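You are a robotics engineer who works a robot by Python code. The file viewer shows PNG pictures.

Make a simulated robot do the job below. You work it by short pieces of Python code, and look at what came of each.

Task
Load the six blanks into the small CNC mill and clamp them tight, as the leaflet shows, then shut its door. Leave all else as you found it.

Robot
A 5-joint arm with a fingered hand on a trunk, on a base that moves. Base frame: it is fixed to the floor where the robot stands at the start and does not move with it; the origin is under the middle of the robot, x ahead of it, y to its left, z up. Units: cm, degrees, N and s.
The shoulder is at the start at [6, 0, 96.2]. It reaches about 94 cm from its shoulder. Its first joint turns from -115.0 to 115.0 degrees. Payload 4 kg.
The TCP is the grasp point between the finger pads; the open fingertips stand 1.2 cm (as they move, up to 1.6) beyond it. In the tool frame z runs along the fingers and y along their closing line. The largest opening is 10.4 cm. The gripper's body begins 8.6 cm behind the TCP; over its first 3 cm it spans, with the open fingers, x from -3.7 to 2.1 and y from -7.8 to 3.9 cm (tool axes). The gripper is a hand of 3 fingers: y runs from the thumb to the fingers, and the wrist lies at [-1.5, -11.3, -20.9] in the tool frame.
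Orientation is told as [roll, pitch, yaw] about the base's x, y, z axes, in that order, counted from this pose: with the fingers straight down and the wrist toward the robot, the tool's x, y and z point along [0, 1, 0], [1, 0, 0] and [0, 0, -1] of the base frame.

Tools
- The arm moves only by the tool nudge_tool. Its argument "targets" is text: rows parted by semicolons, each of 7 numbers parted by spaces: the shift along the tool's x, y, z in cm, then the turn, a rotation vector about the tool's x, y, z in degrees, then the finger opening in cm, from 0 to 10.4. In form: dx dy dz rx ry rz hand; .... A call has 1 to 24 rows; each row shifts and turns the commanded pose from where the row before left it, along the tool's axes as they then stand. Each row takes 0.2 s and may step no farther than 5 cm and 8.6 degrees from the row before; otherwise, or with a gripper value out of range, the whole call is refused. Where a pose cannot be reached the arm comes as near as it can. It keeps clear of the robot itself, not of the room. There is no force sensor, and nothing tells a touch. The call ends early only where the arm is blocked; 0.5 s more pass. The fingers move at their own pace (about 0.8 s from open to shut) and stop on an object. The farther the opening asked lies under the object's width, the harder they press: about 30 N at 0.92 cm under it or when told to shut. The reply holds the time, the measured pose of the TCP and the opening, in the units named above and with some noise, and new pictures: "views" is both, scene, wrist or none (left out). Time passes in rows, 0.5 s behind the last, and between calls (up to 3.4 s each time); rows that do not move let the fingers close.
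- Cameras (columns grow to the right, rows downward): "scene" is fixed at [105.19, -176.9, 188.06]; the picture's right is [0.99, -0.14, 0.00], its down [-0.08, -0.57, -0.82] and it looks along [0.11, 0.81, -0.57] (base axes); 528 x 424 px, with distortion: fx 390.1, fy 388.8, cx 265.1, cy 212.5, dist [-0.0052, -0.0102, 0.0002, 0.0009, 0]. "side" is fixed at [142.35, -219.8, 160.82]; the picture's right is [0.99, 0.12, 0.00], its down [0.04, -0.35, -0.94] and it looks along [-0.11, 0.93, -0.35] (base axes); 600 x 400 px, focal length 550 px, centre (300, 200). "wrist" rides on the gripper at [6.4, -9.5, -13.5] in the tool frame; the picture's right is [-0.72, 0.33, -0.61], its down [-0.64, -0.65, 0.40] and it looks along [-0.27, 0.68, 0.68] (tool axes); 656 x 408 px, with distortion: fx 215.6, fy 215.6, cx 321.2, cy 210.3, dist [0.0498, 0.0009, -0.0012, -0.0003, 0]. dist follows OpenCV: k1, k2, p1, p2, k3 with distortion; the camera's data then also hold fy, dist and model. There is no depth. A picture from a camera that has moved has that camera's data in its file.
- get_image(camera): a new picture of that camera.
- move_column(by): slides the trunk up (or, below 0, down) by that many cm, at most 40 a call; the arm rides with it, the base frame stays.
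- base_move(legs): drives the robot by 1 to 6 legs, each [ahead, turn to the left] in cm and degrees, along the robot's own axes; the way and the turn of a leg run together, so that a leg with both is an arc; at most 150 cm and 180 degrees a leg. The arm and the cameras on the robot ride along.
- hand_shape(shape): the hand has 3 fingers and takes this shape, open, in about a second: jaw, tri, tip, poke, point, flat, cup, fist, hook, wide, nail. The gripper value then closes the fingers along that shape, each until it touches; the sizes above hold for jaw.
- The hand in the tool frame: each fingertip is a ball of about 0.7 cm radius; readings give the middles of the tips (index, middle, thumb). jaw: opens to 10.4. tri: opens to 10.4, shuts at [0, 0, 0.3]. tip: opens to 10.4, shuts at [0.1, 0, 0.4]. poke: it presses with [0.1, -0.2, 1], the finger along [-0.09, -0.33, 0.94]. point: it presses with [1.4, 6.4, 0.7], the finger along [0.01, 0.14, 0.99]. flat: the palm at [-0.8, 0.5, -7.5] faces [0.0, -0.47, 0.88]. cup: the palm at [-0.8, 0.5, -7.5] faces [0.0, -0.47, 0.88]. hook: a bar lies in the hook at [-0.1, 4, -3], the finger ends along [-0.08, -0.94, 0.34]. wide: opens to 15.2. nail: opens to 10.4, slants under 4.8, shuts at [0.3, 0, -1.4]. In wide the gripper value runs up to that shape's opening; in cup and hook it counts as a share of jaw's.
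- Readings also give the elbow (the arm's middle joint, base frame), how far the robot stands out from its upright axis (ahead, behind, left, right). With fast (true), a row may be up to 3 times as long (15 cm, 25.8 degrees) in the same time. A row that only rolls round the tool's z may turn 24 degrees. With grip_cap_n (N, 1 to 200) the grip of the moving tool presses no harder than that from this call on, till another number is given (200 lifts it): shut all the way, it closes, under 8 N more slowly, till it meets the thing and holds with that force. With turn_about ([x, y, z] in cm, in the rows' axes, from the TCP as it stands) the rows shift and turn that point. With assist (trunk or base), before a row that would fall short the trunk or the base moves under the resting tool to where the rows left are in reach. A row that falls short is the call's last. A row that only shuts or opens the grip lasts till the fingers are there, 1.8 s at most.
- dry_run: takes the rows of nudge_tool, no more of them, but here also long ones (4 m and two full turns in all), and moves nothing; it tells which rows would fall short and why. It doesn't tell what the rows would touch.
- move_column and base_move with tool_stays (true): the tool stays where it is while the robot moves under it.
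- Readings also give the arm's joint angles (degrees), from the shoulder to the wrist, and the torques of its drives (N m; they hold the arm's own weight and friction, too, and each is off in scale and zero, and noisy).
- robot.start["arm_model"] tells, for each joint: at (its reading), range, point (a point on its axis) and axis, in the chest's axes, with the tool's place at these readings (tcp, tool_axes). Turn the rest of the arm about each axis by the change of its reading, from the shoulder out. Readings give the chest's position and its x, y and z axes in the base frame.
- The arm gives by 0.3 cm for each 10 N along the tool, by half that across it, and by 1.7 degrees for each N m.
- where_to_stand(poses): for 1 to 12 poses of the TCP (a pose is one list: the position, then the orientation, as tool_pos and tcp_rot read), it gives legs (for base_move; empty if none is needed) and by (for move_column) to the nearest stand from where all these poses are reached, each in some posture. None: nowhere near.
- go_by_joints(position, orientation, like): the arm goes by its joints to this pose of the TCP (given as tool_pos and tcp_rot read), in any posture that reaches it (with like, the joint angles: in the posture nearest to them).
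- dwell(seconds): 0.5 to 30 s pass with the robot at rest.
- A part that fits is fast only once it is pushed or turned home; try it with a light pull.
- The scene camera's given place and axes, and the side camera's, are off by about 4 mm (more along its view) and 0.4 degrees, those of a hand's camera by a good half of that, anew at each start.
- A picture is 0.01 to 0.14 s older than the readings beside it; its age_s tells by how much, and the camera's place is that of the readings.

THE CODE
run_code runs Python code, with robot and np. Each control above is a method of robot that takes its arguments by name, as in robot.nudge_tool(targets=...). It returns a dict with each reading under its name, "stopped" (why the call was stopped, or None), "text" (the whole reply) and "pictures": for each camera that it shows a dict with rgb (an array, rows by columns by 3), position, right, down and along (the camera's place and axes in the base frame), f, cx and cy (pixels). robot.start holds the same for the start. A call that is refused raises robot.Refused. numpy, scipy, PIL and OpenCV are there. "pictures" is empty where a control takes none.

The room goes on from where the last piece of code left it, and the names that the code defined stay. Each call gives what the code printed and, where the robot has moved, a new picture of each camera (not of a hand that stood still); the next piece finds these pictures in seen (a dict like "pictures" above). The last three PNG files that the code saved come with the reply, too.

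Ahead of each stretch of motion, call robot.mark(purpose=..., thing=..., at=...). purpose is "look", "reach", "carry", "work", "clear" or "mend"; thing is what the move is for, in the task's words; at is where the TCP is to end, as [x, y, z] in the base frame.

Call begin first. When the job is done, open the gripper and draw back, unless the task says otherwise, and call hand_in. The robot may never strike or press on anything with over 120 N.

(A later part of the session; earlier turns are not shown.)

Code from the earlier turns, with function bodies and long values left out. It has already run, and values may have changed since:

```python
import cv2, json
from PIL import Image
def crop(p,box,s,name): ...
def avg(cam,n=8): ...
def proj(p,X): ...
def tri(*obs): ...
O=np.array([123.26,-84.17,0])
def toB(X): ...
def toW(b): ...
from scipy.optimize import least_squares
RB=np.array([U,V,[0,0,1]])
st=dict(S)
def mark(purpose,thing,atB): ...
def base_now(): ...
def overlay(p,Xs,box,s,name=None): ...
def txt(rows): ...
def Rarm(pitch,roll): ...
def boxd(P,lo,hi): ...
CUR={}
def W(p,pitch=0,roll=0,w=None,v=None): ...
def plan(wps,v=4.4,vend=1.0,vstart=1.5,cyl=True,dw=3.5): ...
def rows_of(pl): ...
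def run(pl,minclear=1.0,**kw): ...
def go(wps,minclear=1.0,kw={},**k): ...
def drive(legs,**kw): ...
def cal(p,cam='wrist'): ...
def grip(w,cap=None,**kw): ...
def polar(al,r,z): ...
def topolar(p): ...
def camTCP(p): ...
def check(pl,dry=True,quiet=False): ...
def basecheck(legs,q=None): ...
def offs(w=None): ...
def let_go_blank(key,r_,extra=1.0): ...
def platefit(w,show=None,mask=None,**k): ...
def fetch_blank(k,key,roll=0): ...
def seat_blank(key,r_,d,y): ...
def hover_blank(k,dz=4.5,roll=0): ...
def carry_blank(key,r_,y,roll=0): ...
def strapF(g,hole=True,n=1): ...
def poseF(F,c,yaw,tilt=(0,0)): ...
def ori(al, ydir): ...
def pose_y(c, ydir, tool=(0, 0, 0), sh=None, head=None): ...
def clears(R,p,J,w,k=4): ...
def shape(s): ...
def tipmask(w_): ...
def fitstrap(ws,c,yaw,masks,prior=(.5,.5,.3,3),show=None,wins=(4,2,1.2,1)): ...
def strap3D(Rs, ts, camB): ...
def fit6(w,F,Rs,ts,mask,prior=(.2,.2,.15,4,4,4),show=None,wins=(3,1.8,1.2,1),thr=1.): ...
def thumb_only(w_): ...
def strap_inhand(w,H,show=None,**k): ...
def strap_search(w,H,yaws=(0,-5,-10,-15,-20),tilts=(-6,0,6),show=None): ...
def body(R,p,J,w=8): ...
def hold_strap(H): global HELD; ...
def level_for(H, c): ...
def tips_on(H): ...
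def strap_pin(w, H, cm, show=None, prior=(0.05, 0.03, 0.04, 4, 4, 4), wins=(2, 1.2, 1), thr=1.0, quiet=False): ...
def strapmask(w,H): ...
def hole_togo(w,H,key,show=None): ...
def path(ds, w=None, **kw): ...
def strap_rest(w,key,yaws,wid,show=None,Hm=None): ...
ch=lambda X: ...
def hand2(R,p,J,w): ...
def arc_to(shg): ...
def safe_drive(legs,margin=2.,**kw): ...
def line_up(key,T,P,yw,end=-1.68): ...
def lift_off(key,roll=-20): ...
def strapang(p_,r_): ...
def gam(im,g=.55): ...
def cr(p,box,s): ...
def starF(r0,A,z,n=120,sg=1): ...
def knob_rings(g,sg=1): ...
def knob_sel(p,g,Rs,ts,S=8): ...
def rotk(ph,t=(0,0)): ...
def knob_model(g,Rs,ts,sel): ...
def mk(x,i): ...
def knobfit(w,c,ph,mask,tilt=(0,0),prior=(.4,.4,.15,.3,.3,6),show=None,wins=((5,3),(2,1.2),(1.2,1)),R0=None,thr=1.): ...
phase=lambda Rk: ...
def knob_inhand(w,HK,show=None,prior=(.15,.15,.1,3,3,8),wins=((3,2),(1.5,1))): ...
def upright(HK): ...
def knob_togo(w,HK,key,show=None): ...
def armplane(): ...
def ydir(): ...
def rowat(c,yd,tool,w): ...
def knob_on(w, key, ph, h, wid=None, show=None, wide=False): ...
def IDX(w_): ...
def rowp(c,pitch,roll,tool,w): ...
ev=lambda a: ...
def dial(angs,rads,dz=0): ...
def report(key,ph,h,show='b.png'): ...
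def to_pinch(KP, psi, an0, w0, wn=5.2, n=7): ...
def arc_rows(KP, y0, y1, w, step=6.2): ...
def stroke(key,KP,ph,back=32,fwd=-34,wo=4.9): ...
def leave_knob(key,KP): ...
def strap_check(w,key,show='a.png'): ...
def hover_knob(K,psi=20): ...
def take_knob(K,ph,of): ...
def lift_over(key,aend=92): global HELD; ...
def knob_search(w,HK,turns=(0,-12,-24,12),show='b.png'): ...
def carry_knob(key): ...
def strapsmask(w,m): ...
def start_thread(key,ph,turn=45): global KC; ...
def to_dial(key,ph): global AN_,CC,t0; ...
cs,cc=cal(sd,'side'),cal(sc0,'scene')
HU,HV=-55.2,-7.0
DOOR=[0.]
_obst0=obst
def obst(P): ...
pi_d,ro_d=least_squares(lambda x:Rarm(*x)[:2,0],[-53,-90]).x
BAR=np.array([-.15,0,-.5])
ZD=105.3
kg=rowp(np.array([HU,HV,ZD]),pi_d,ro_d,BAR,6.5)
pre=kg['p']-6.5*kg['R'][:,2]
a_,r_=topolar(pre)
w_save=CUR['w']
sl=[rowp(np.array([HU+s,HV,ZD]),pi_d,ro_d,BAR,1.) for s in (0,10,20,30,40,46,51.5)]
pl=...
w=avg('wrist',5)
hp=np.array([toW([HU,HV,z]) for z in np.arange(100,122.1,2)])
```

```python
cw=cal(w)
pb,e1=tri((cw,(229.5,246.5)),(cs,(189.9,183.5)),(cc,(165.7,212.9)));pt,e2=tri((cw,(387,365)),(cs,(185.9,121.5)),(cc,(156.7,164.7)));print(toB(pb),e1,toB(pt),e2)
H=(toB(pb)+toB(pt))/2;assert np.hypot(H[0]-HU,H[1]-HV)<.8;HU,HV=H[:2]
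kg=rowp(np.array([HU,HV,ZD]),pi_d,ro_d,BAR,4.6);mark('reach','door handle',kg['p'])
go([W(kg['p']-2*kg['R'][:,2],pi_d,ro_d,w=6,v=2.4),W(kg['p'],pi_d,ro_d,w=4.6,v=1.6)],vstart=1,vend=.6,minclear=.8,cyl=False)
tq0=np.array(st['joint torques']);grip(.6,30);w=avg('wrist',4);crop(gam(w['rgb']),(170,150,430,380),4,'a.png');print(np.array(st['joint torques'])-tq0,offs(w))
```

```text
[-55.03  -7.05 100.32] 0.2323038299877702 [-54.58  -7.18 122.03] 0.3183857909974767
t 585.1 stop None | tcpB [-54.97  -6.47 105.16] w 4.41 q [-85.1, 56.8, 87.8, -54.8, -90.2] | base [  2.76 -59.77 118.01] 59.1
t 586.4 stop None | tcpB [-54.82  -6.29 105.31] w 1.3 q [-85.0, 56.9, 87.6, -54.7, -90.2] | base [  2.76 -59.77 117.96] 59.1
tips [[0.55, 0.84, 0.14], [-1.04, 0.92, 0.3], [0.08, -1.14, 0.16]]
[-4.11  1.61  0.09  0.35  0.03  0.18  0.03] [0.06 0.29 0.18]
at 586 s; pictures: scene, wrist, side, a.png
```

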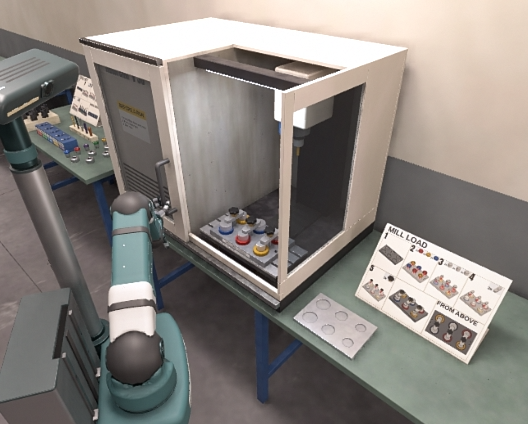

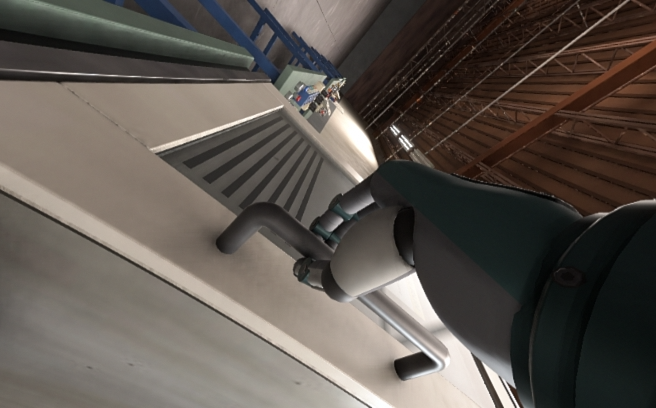

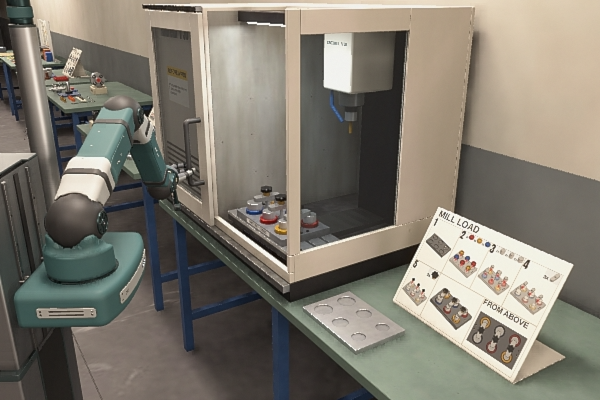

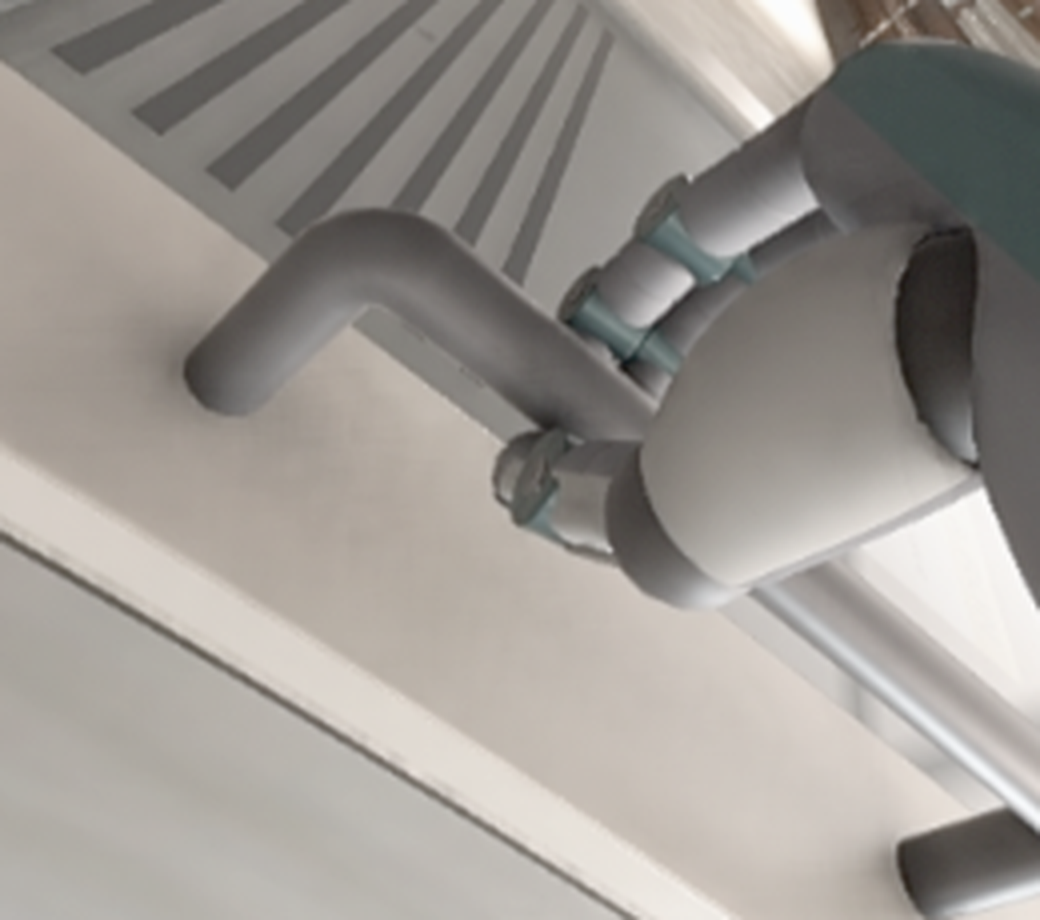

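```python
def slide(ss,w_=.6):
    pl=[rowp(np.array([HU+s,HV+.2,ZD]),pi_d,ro_d,BAR,w_) for s in ss]
    for k,s in zip(pl,ss):
        DOOR[0]=s;c=[x for x in clears(k['R'],k['p'],k['J'],1.8,4) if x[0][0]!='handle'][0];assert c[1]>1.5,(s,c)
    run(pl,minclear=-9);print(st['joint torques'],st['fingertips'])
def bar_now(w,guess):
    # the handle's place along the rail, from the wrist picture
    R,pa=camTCP(w);return pa
mark('work','door',[HU+50.5,HV,ZD]);slide([.3,1,2,3.2,4.2])
w=avg('wrist',4);overlay(cal(w),np.array([toW([HU+4.2,HV,z]) for z in np.arange(100,122.1,2)]),(150,130,480,400),3,'a.png');print(offs(w))
```

```text
t 587.9 stop None | tcpB [-50.71  -6.2  105.23] w 0.81 q [-83.0, 53.3, 95.6, -58.9, -89.9] | base [  2.76 -59.77 118.1 ] 59.1
[-0.49, -23.81, -0.87, -3.22, 0.06, -0.96, 0.09] [[0.53, 1.02, 0.39], [-1.08, 0.9, 0.29], [0.0, -0.81, 0.19]]
[-0.03  0.21  0.09]
at 588 s; pictures: scene, wrist, side, a.png
```

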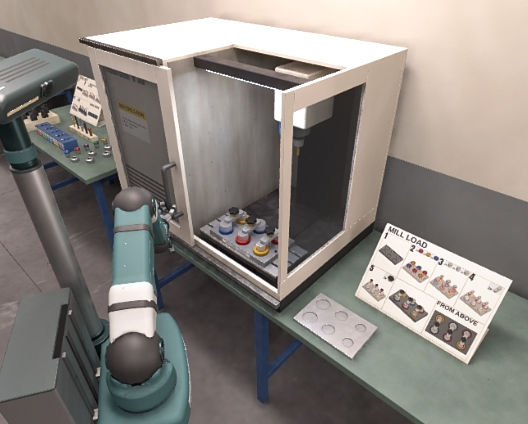

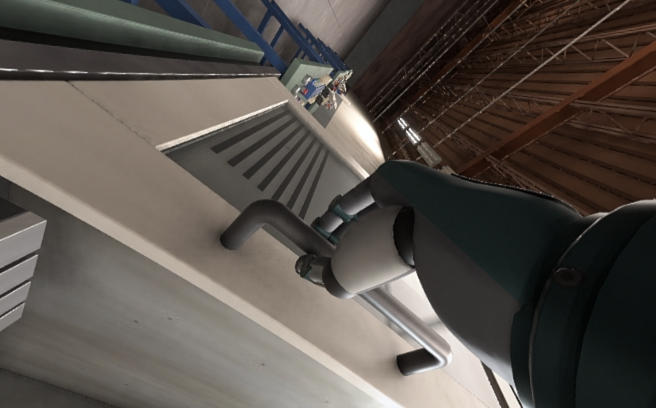

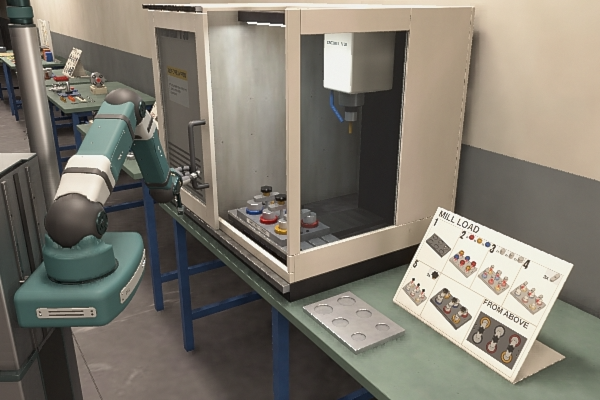

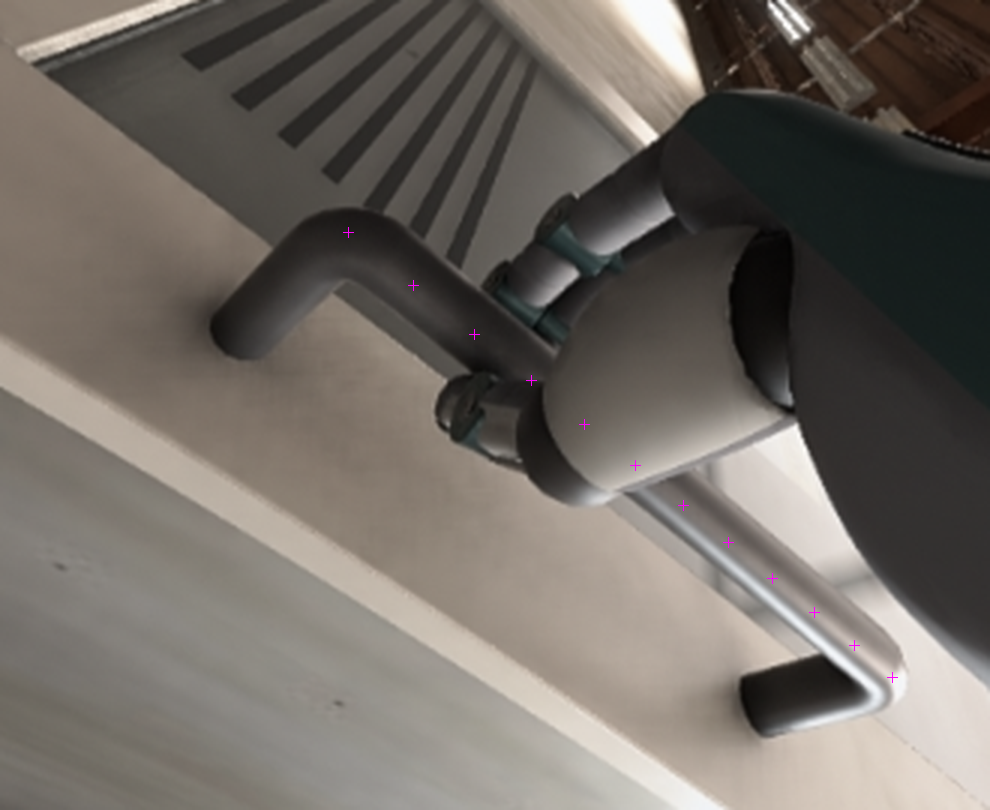

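```python
stp=np.array([.8,1.7,2.6,3.3]+[3.6]*7+[3.1,2.5,1.9,1.2,.5]);ss=4.2+np.cumsum(stp);print(ss[-1]);slide(ss)
w=avg('wrist',4);sd=avg('side',5);sc=avg('scene',5);print(offs(w))
pts=np.array([toW([-52.1+ss[-1],-1.8,z]) for z in (84.3,100,120,140,156)]+[toW([HU+ss[-1],HV,z]) for z in (100,122)])
overlay(cal(sd,'side'),pts,(220,0,340,310),4,'a.png');overlay(cal(sc,'scene'),pts,(215,70,335,330),4,'b.png');overlay(cal(w),pts,(0,0,656,408),2,'c.png')
```

```text
47.00000000000001
t 591.6 stop None | tcpB [ -7.59  -6.17 105.36] w 0.72 q [-50.5, 38.3, 143.5, -92.1, -89.7] | base [  2.76 -59.78 118.09] 59.1
[3.21, -14.88, -0.77, 0.49, 0.06, -0.88, 0.03] [[0.51, 1.52, 0.48], [-1.1, 1.26, 0.33], [0.05, -1.11, 0.34]]
[-0.01  0.2   0.19]
at 592 s; pictures: scene, wrist, side, a.png, b.png, c.png
```

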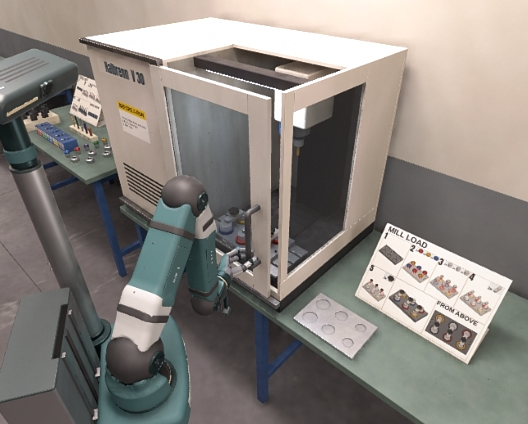

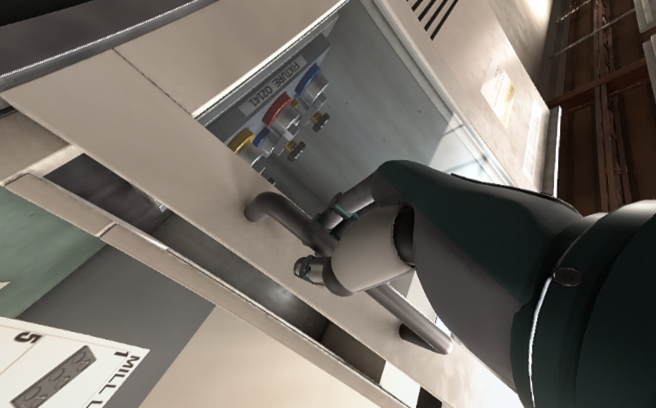

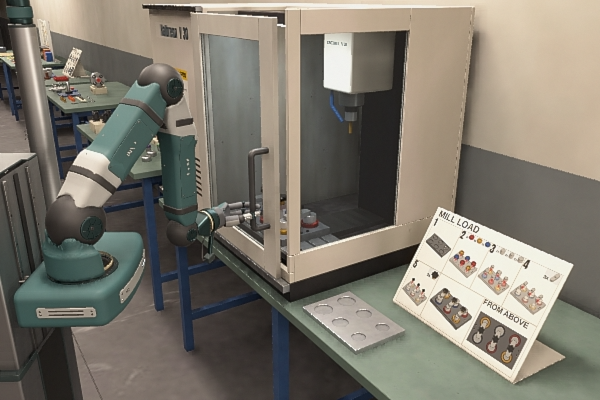

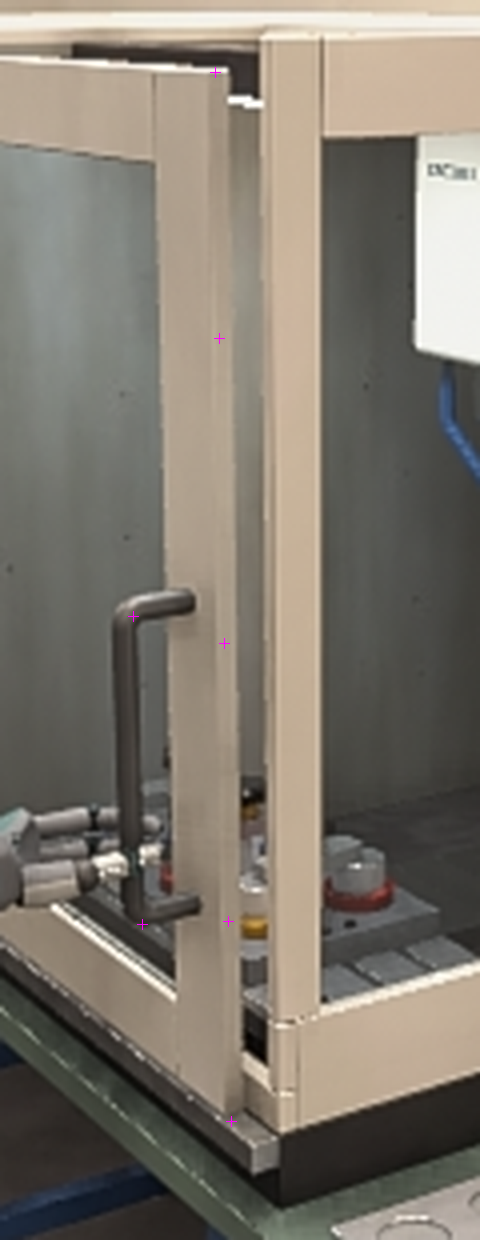

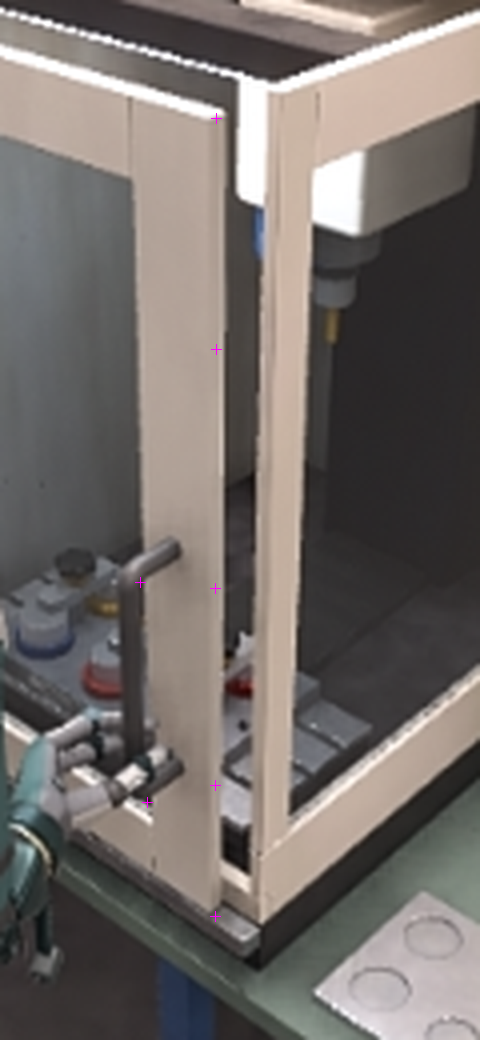

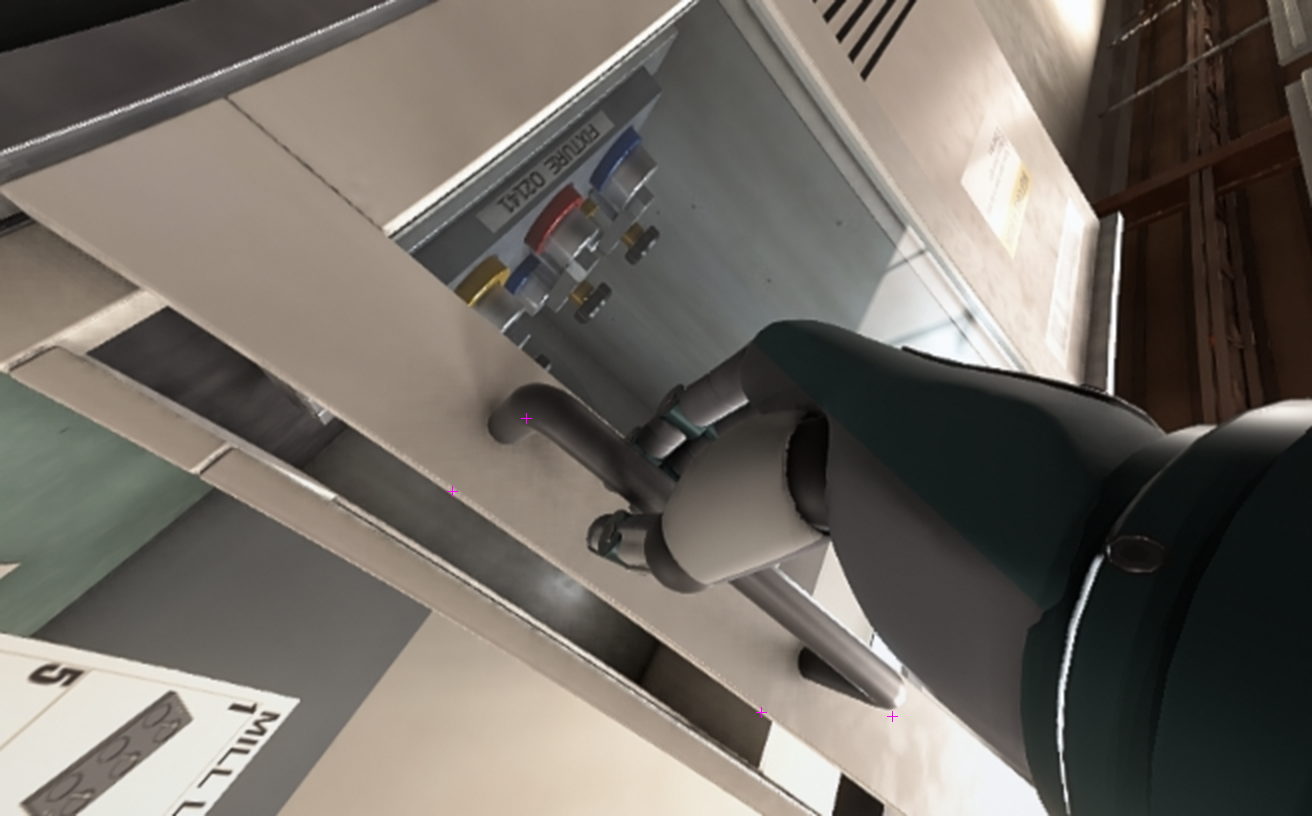

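```python
def dooredge(w,show='c.png'):
    p=cal(w);g=cv2.GaussianBlur(w['rgb'].astype(np.float32).mean(2),(0,0),.7)
    overlay(p,np.array([toW([u,v,z]) for u,v in((-1.2,-1.8),(-1.2,0)) for z in (84.3,90,95,100,105,110,120)]),(0,40,460,408),3,show)
slide([47.6,48.5,49.4,50.1,50.6,50.9])
w=avg('wrist',4);print(offs(w));dooredge(w);sd=avg('side',5);crop(sd,(220,130,340,310),6,'a.png')
```

```text
t 593.3 stop None | tcpB [ -3.72  -6.18 105.33] w 0.57 q [-46.2, 38.4, 145.0, -93.9, -90.1] | base [  2.76 -59.77 118.1 ] 59.1
[3.66, -15.43, -0.83, 1.72, 0.05, -1.24, -0.04] [[0.65, 1.05, 0.42], [-1.09, 1.03, 0.42], [0.05, -1.11, 0.34]]
[-0.1   0.32  0.18]
at 593 s; pictures: scene, wrist, side, c.png, a.png
```

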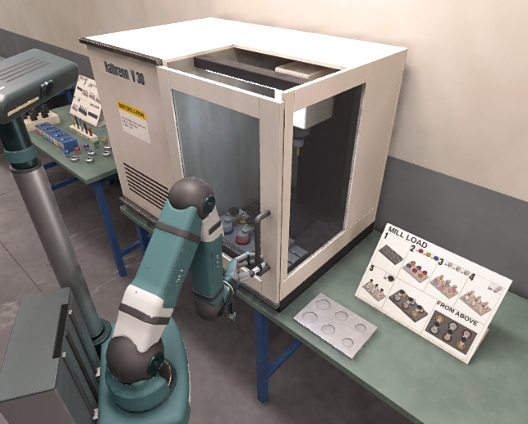

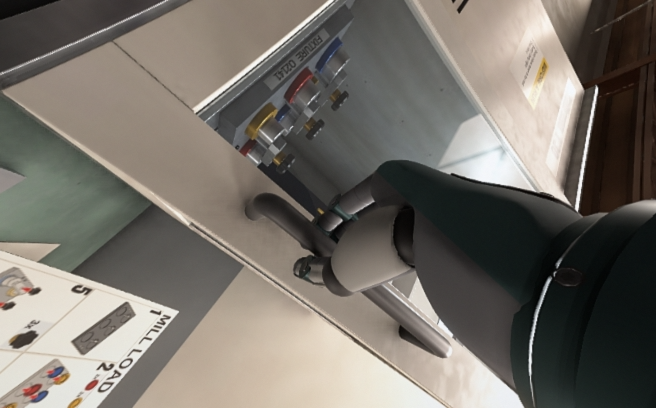

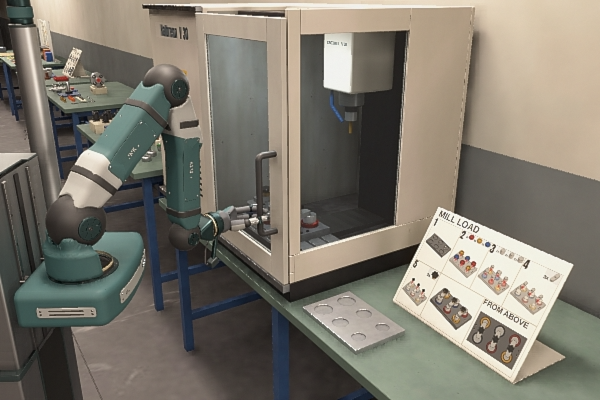

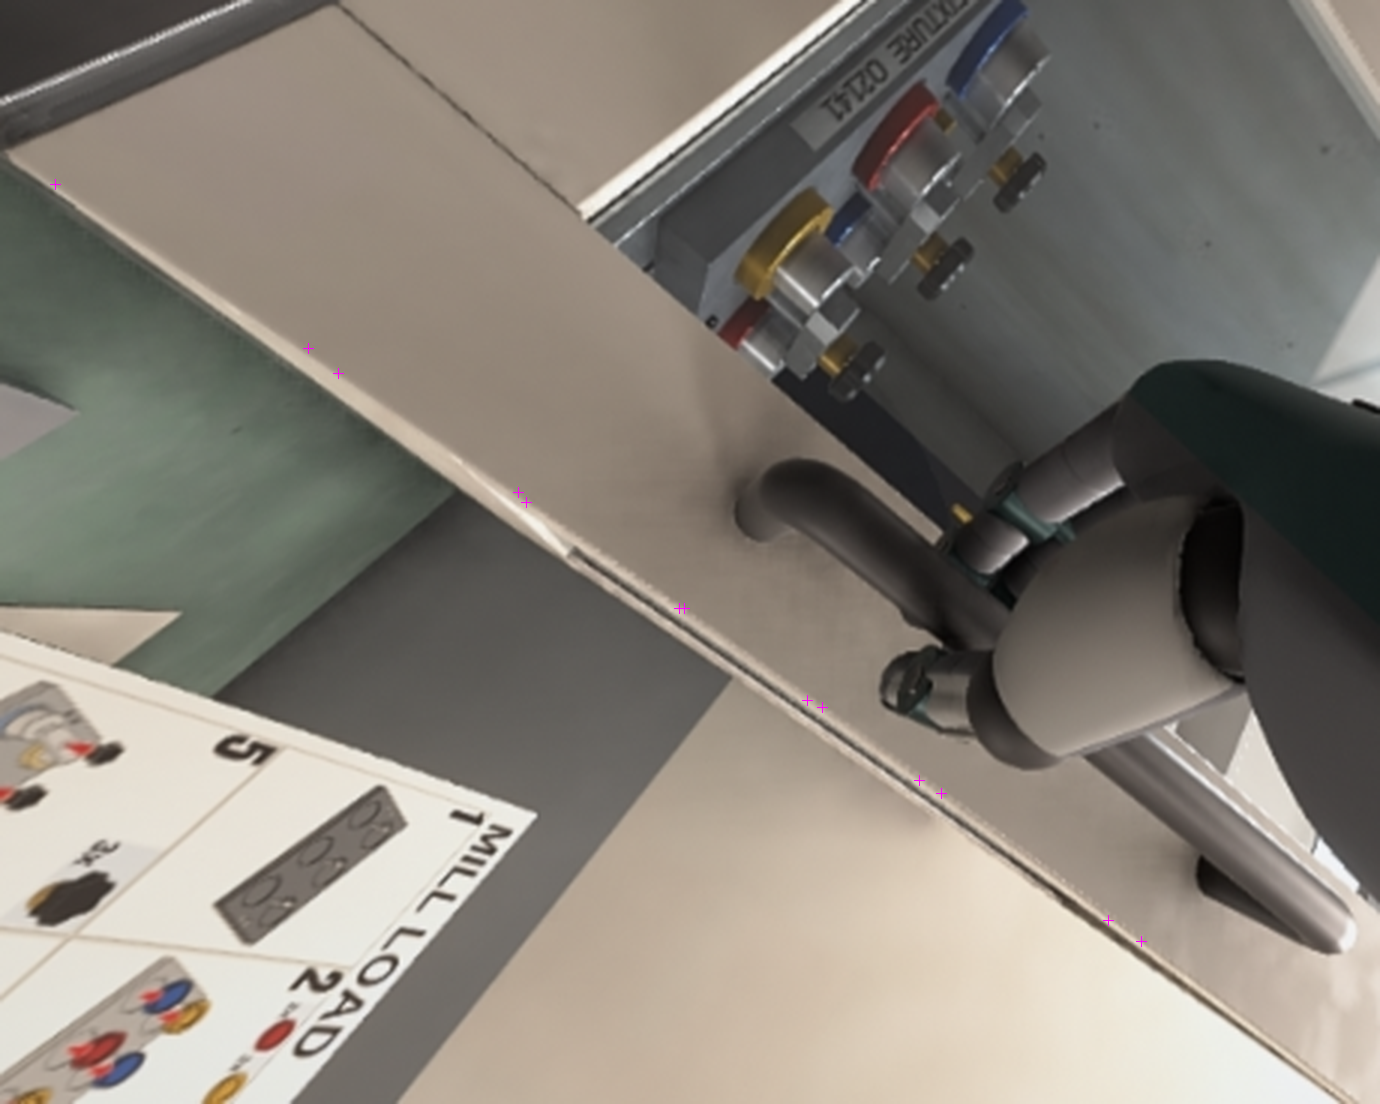

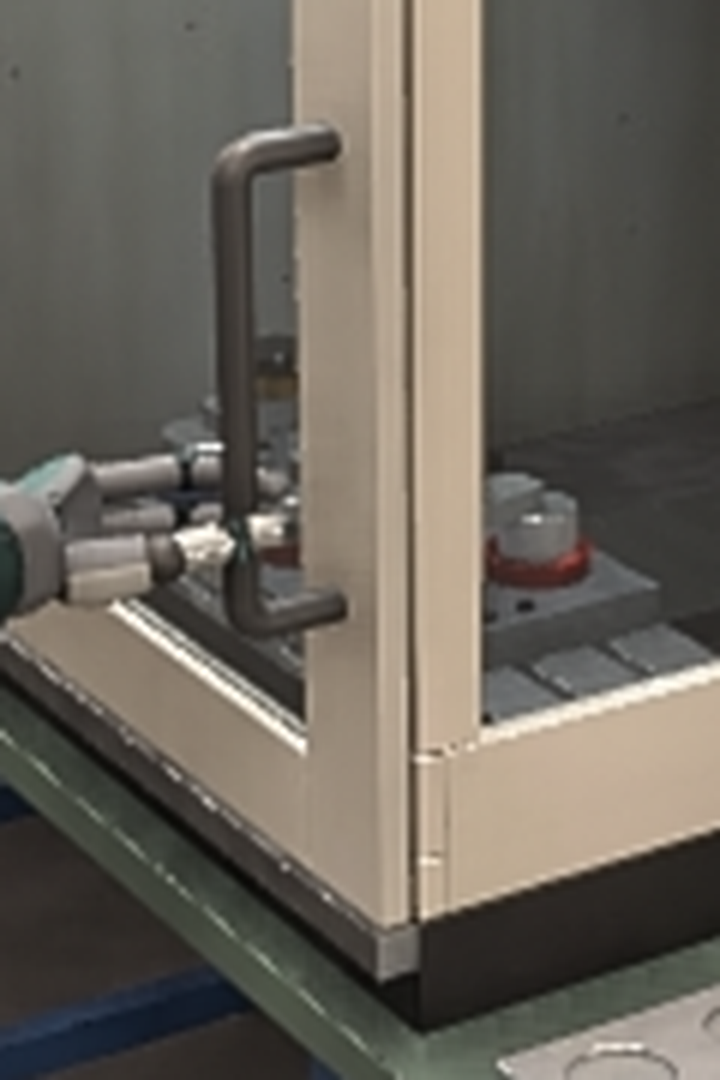

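```python
sdA=sd;wA=w;slide([51.3,51.7])
w=avg('wrist',4);print(offs(w));sd=avg('side',5);crop(sd,(220,130,340,310),6,'a.png')
def shift(a,b,box):
    f=lambda p:p['rgb'][box[1]:box[3],box[0]:box[2]].astype(np.float32).mean(2)
    M=np.eye(2,3,dtype=np.float32);cv2.findTransformECC(f(a),f(b),M,cv2.MOTION_TRANSLATION);return M[:,2]
print('handle px shift',shift(sdA,sd,(250,146,280,175)),'per cm',proj(cs,toW([-3.5,-7,120]))-proj(cs,toW([-4.5,-7,120])),'fixed',shift(sdA,sd,(320,30,400,100)))
```

```text
t 594.2 stop None | tcpB [ -3.14  -6.17 105.38] w 0.67 q [-45.4, 37.9, 145.4, -93.6, -89.7] | base [  2.76 -59.78 117.95] 59.2
[10.16, -15.25, -0.74, 2.62, 0.06, -1.06, -0.28] [[0.66, 1.48, 0.52], [-1.19, 1.1, 0.33], [0.05, -1.11, 0.34]]
[-0.33  0.24  0.27]
handle px shift [ 0.01 -0.  ] per cm [[1.85 0.94]] fixed [ 0.   -0.01]
at 594 s; pictures: scene, wrist, side, a.png
```

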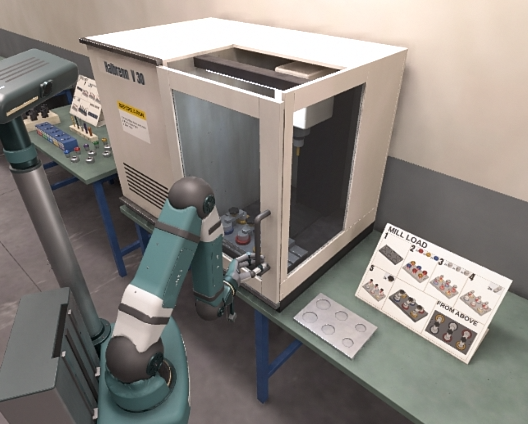

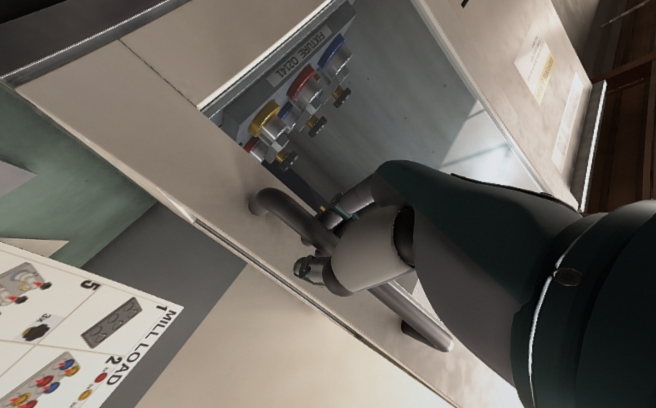

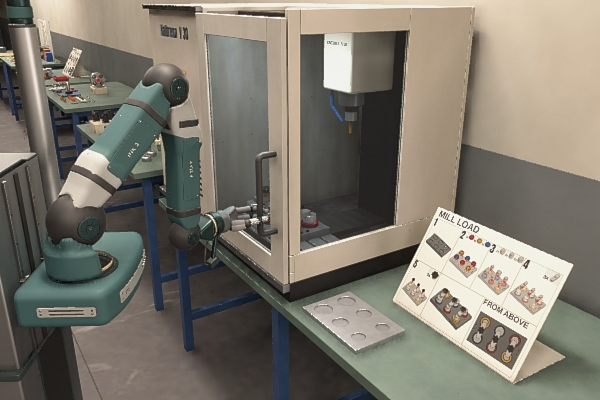

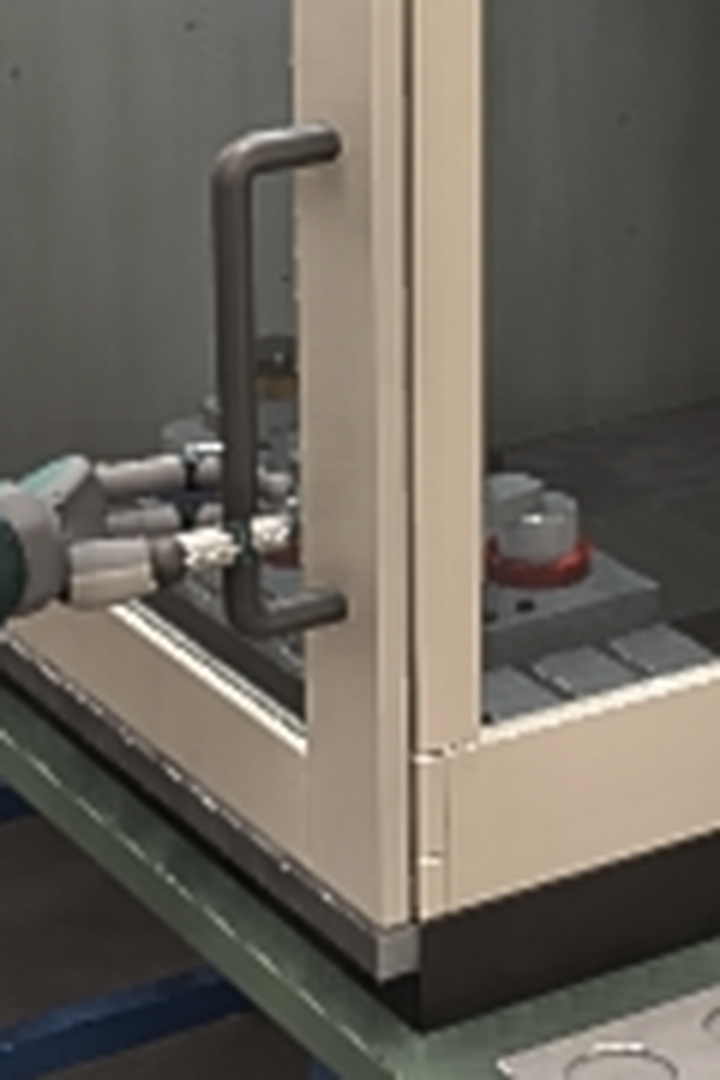

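```python
DOOR[0]=50.5;b=base_now();end=CUR['p']-20*ev(b[2]);mark('clear','door handle',end)
pl=[rowp(np.array([HU+s,HV+dv,ZD]),pi_d,ro_d,BAR,w_) for s,dv,w_ in((51.3,.2,3.),(50.9,0,5.5),(50.7,-.3,8.))]
print([k['q'].round() for k in pl],clears(pl[-1]['R'],pl[-1]['p'],pl[-1]['J'],8,3));run(pl,minclear=-9);print(st['fingertips'],st['joint torques'])
assert st['width']>7
dl,cl=basecheck([[-20,0]]);assert cl>.8;drive([[-20,0]])
sd=avg('side',6);print('handle px shift',shift(sdA,sd,(250,146,280,175)));crop(sd,(130,0,480,310),3,'a.png');sc=avg('scene',6);crop(sc,(70,10,520,400),2.5,'b.png');w=avg('wrist',5);crop(w,(60,0,460,408),3,'c.png')
```

```text
[array([-46.,  38., 145., -94., -90.]), array([-46.,  38., 146., -94., -90.]), array([-47.,  38., 146., -95., -90.])] [(('door', 'finger'), 1.8), (('handle', 'finger'), 2.7), (('handle', 'thumb'), 2.8)]
t 595.3 stop None | tcpB [ -3.88  -7.05 105.41] w 7.73 q [-46.7, 37.9, 146.4, -94.5, -89.7] | base [  2.76 -59.78 118.09] 59.1
[[0.55, 4.68, 0.31], [-1.11, 4.64, 0.4], [0.04, -4.72, 0.35]] [-0.52, -15.9, -0.91, -1.43, 0.06, -1.14, 0.06]
end [ -7.51 -76.94  59.1 ] legs clear 32.0 arm clear (np.float64(1.9135078033150932), 'door', 'finger')
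t 597.1 stop None | tcpB [-13.98 -24.26 105.48] w 8.07 q [-46.6, 37.9, 146.4, -94.5, -89.8] | base [ -7.4  -76.72 118.12] 59.3
handle px shift [-0.01 -0.03]
at 597 s; pictures: scene, wrist, side, a.png, b.png, c.png
```

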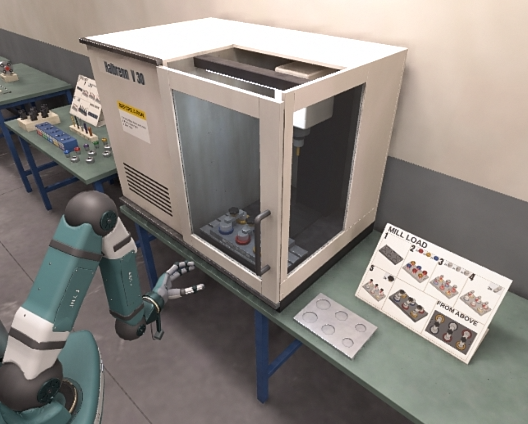

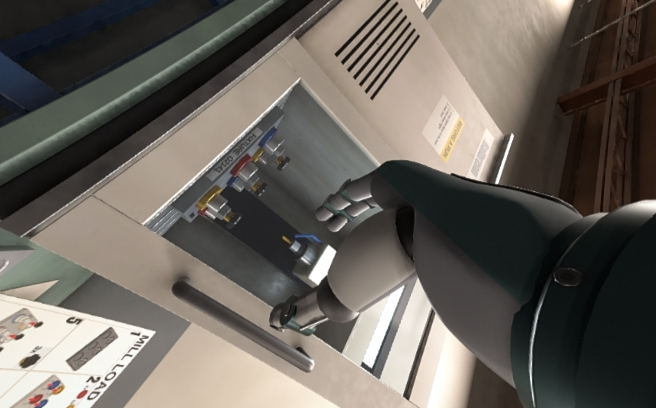

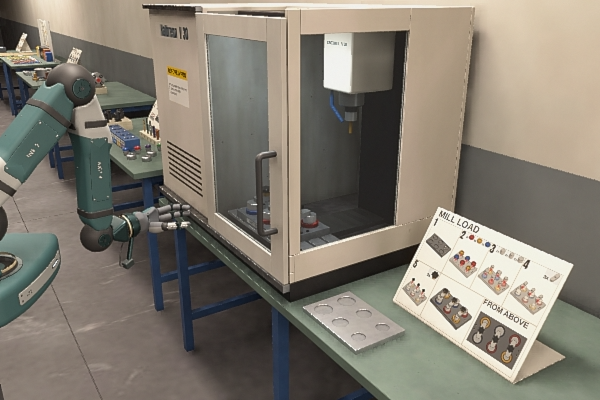

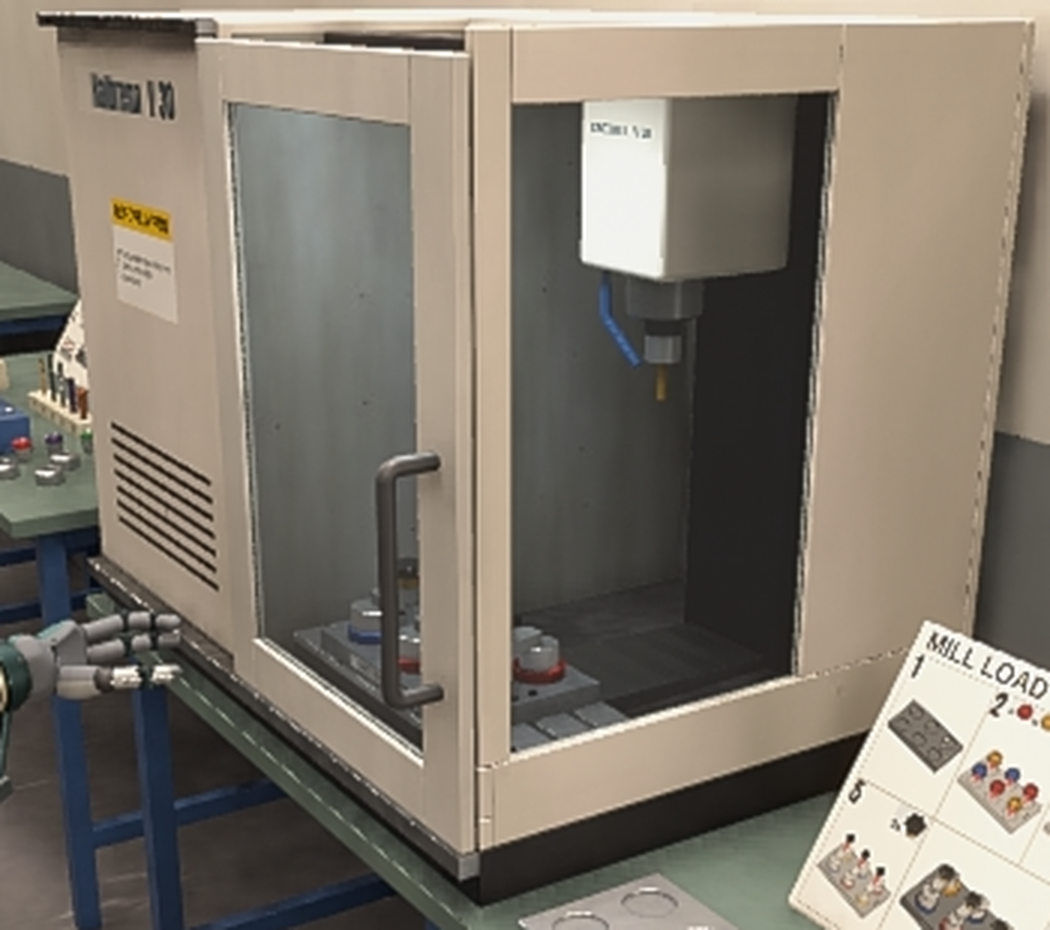

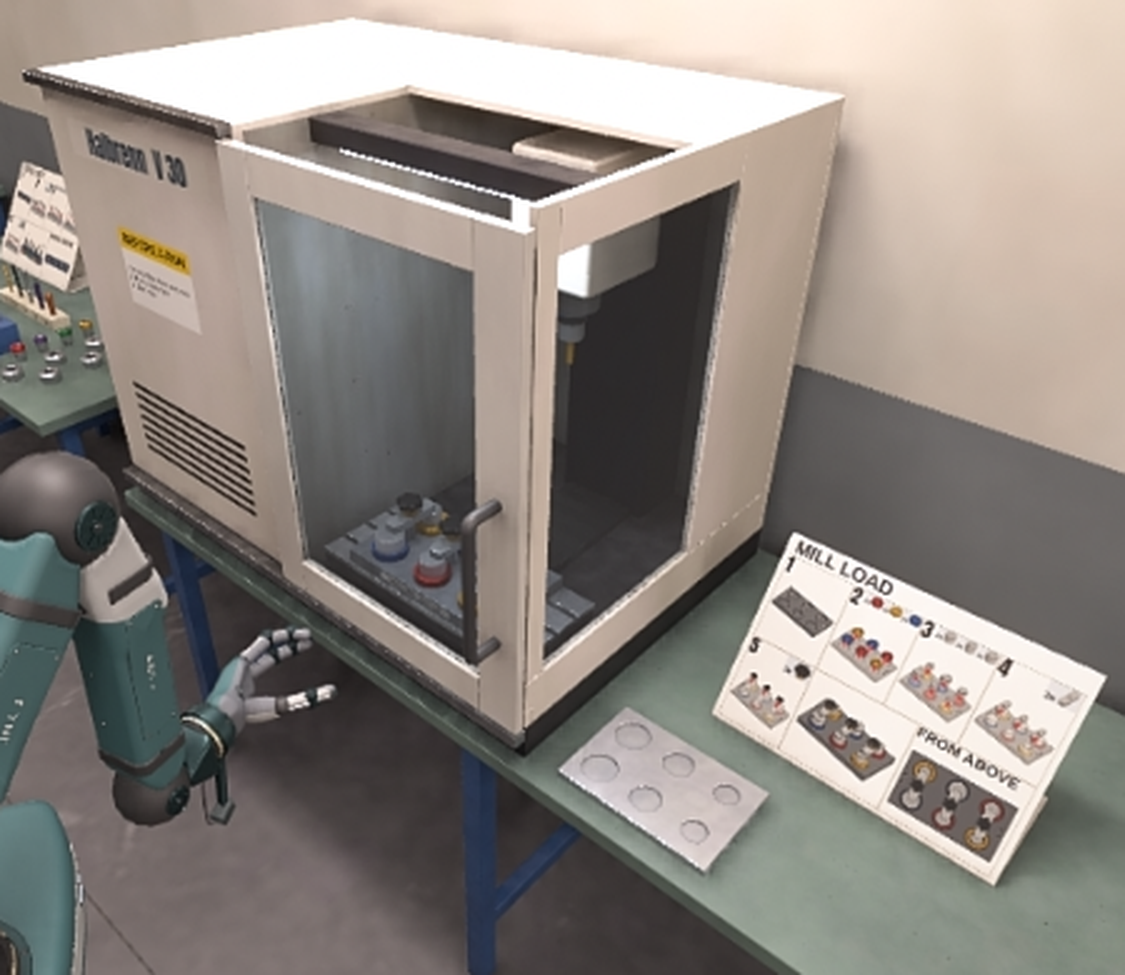

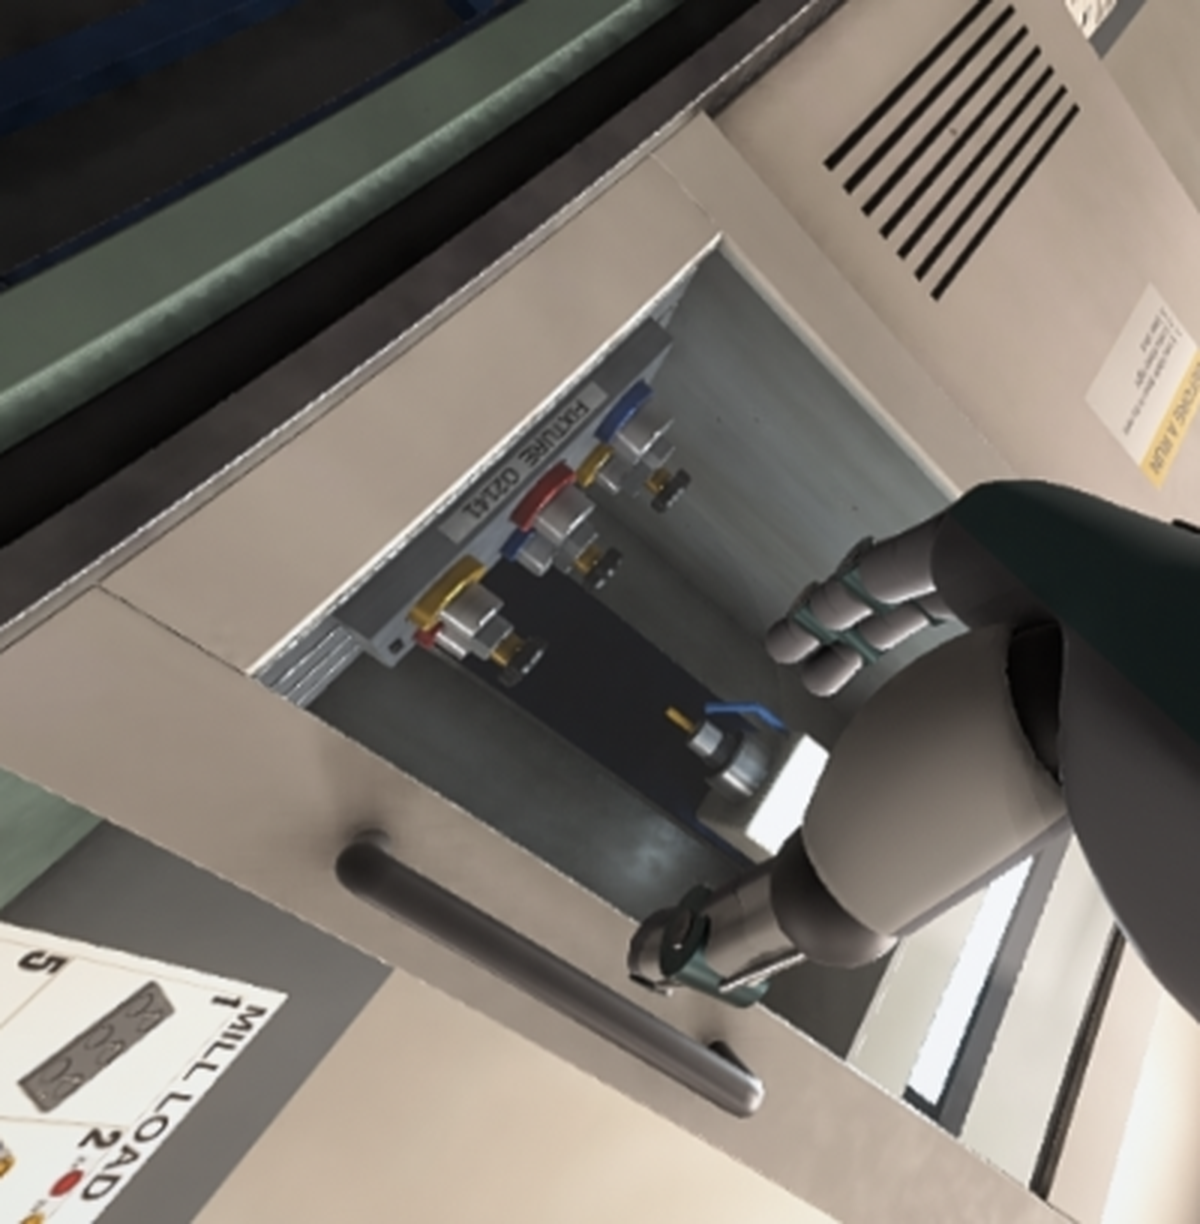

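```python
w=avg('wrist',12);p=cal(w)
us=np.arange(-90,-60,.04);zs=np.arange(143,119,-.04);U,Z=np.meshgrid(us,zs);X=O+np.stack([U,np.zeros_like(U),Z],-1).reshape(-1,3)@RB
q=proj(p,X).reshape(U.shape+(2,)).astype(np.float32);Image.fromarray(cv2.remap(w['rgb'],q[...,0],q[...,1],cv2.INTER_LANCZOS4)).save('a.png')
s0=robot.start['pictures']['side'];Image.fromarray(np.vstack([s0['rgb'],sd['rgb']])).resize((900,1200),Image.LANCZOS).save('b.png')
print('leaflet px shift',shift(s0,sd,(440,215,560,340)),'tray corner px shift',shift(s0,sd,(345,340,375,357)),'mill',shift(s0,sd,(400,5,480,100)),st['width'])
```

```text
leaflet px shift [0.   0.01] tray corner px shift [ 0.18 -0.06] mill [-0.04  0.04] 8.07
at 597 s; pictures: a.png, b.png
```

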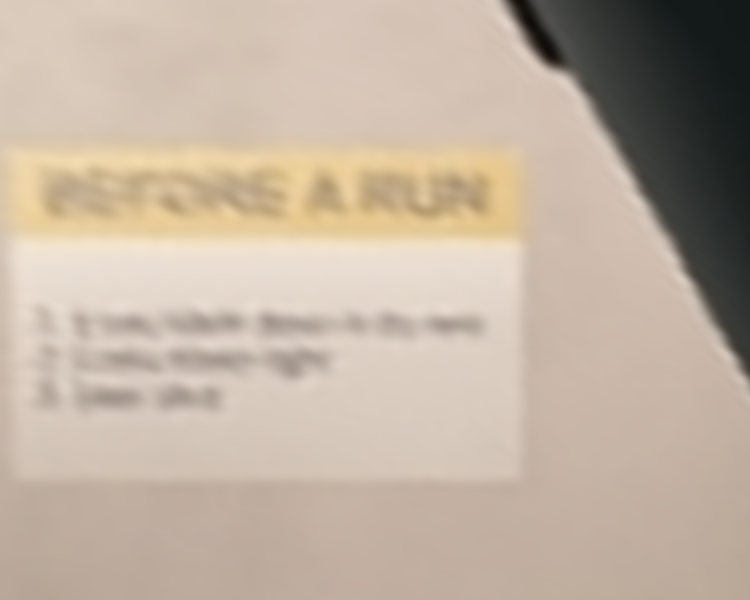

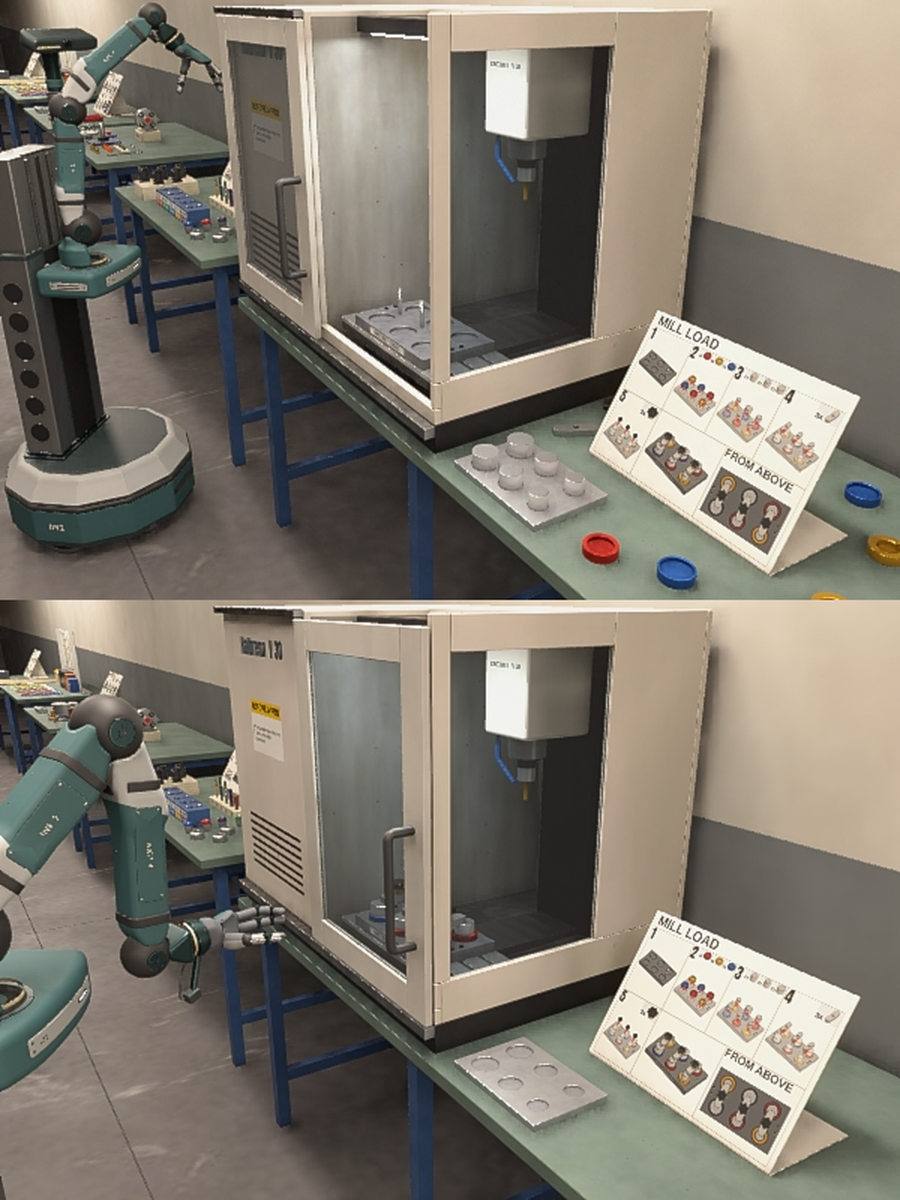

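Request:
hand_in()

```text
Handed in.
```

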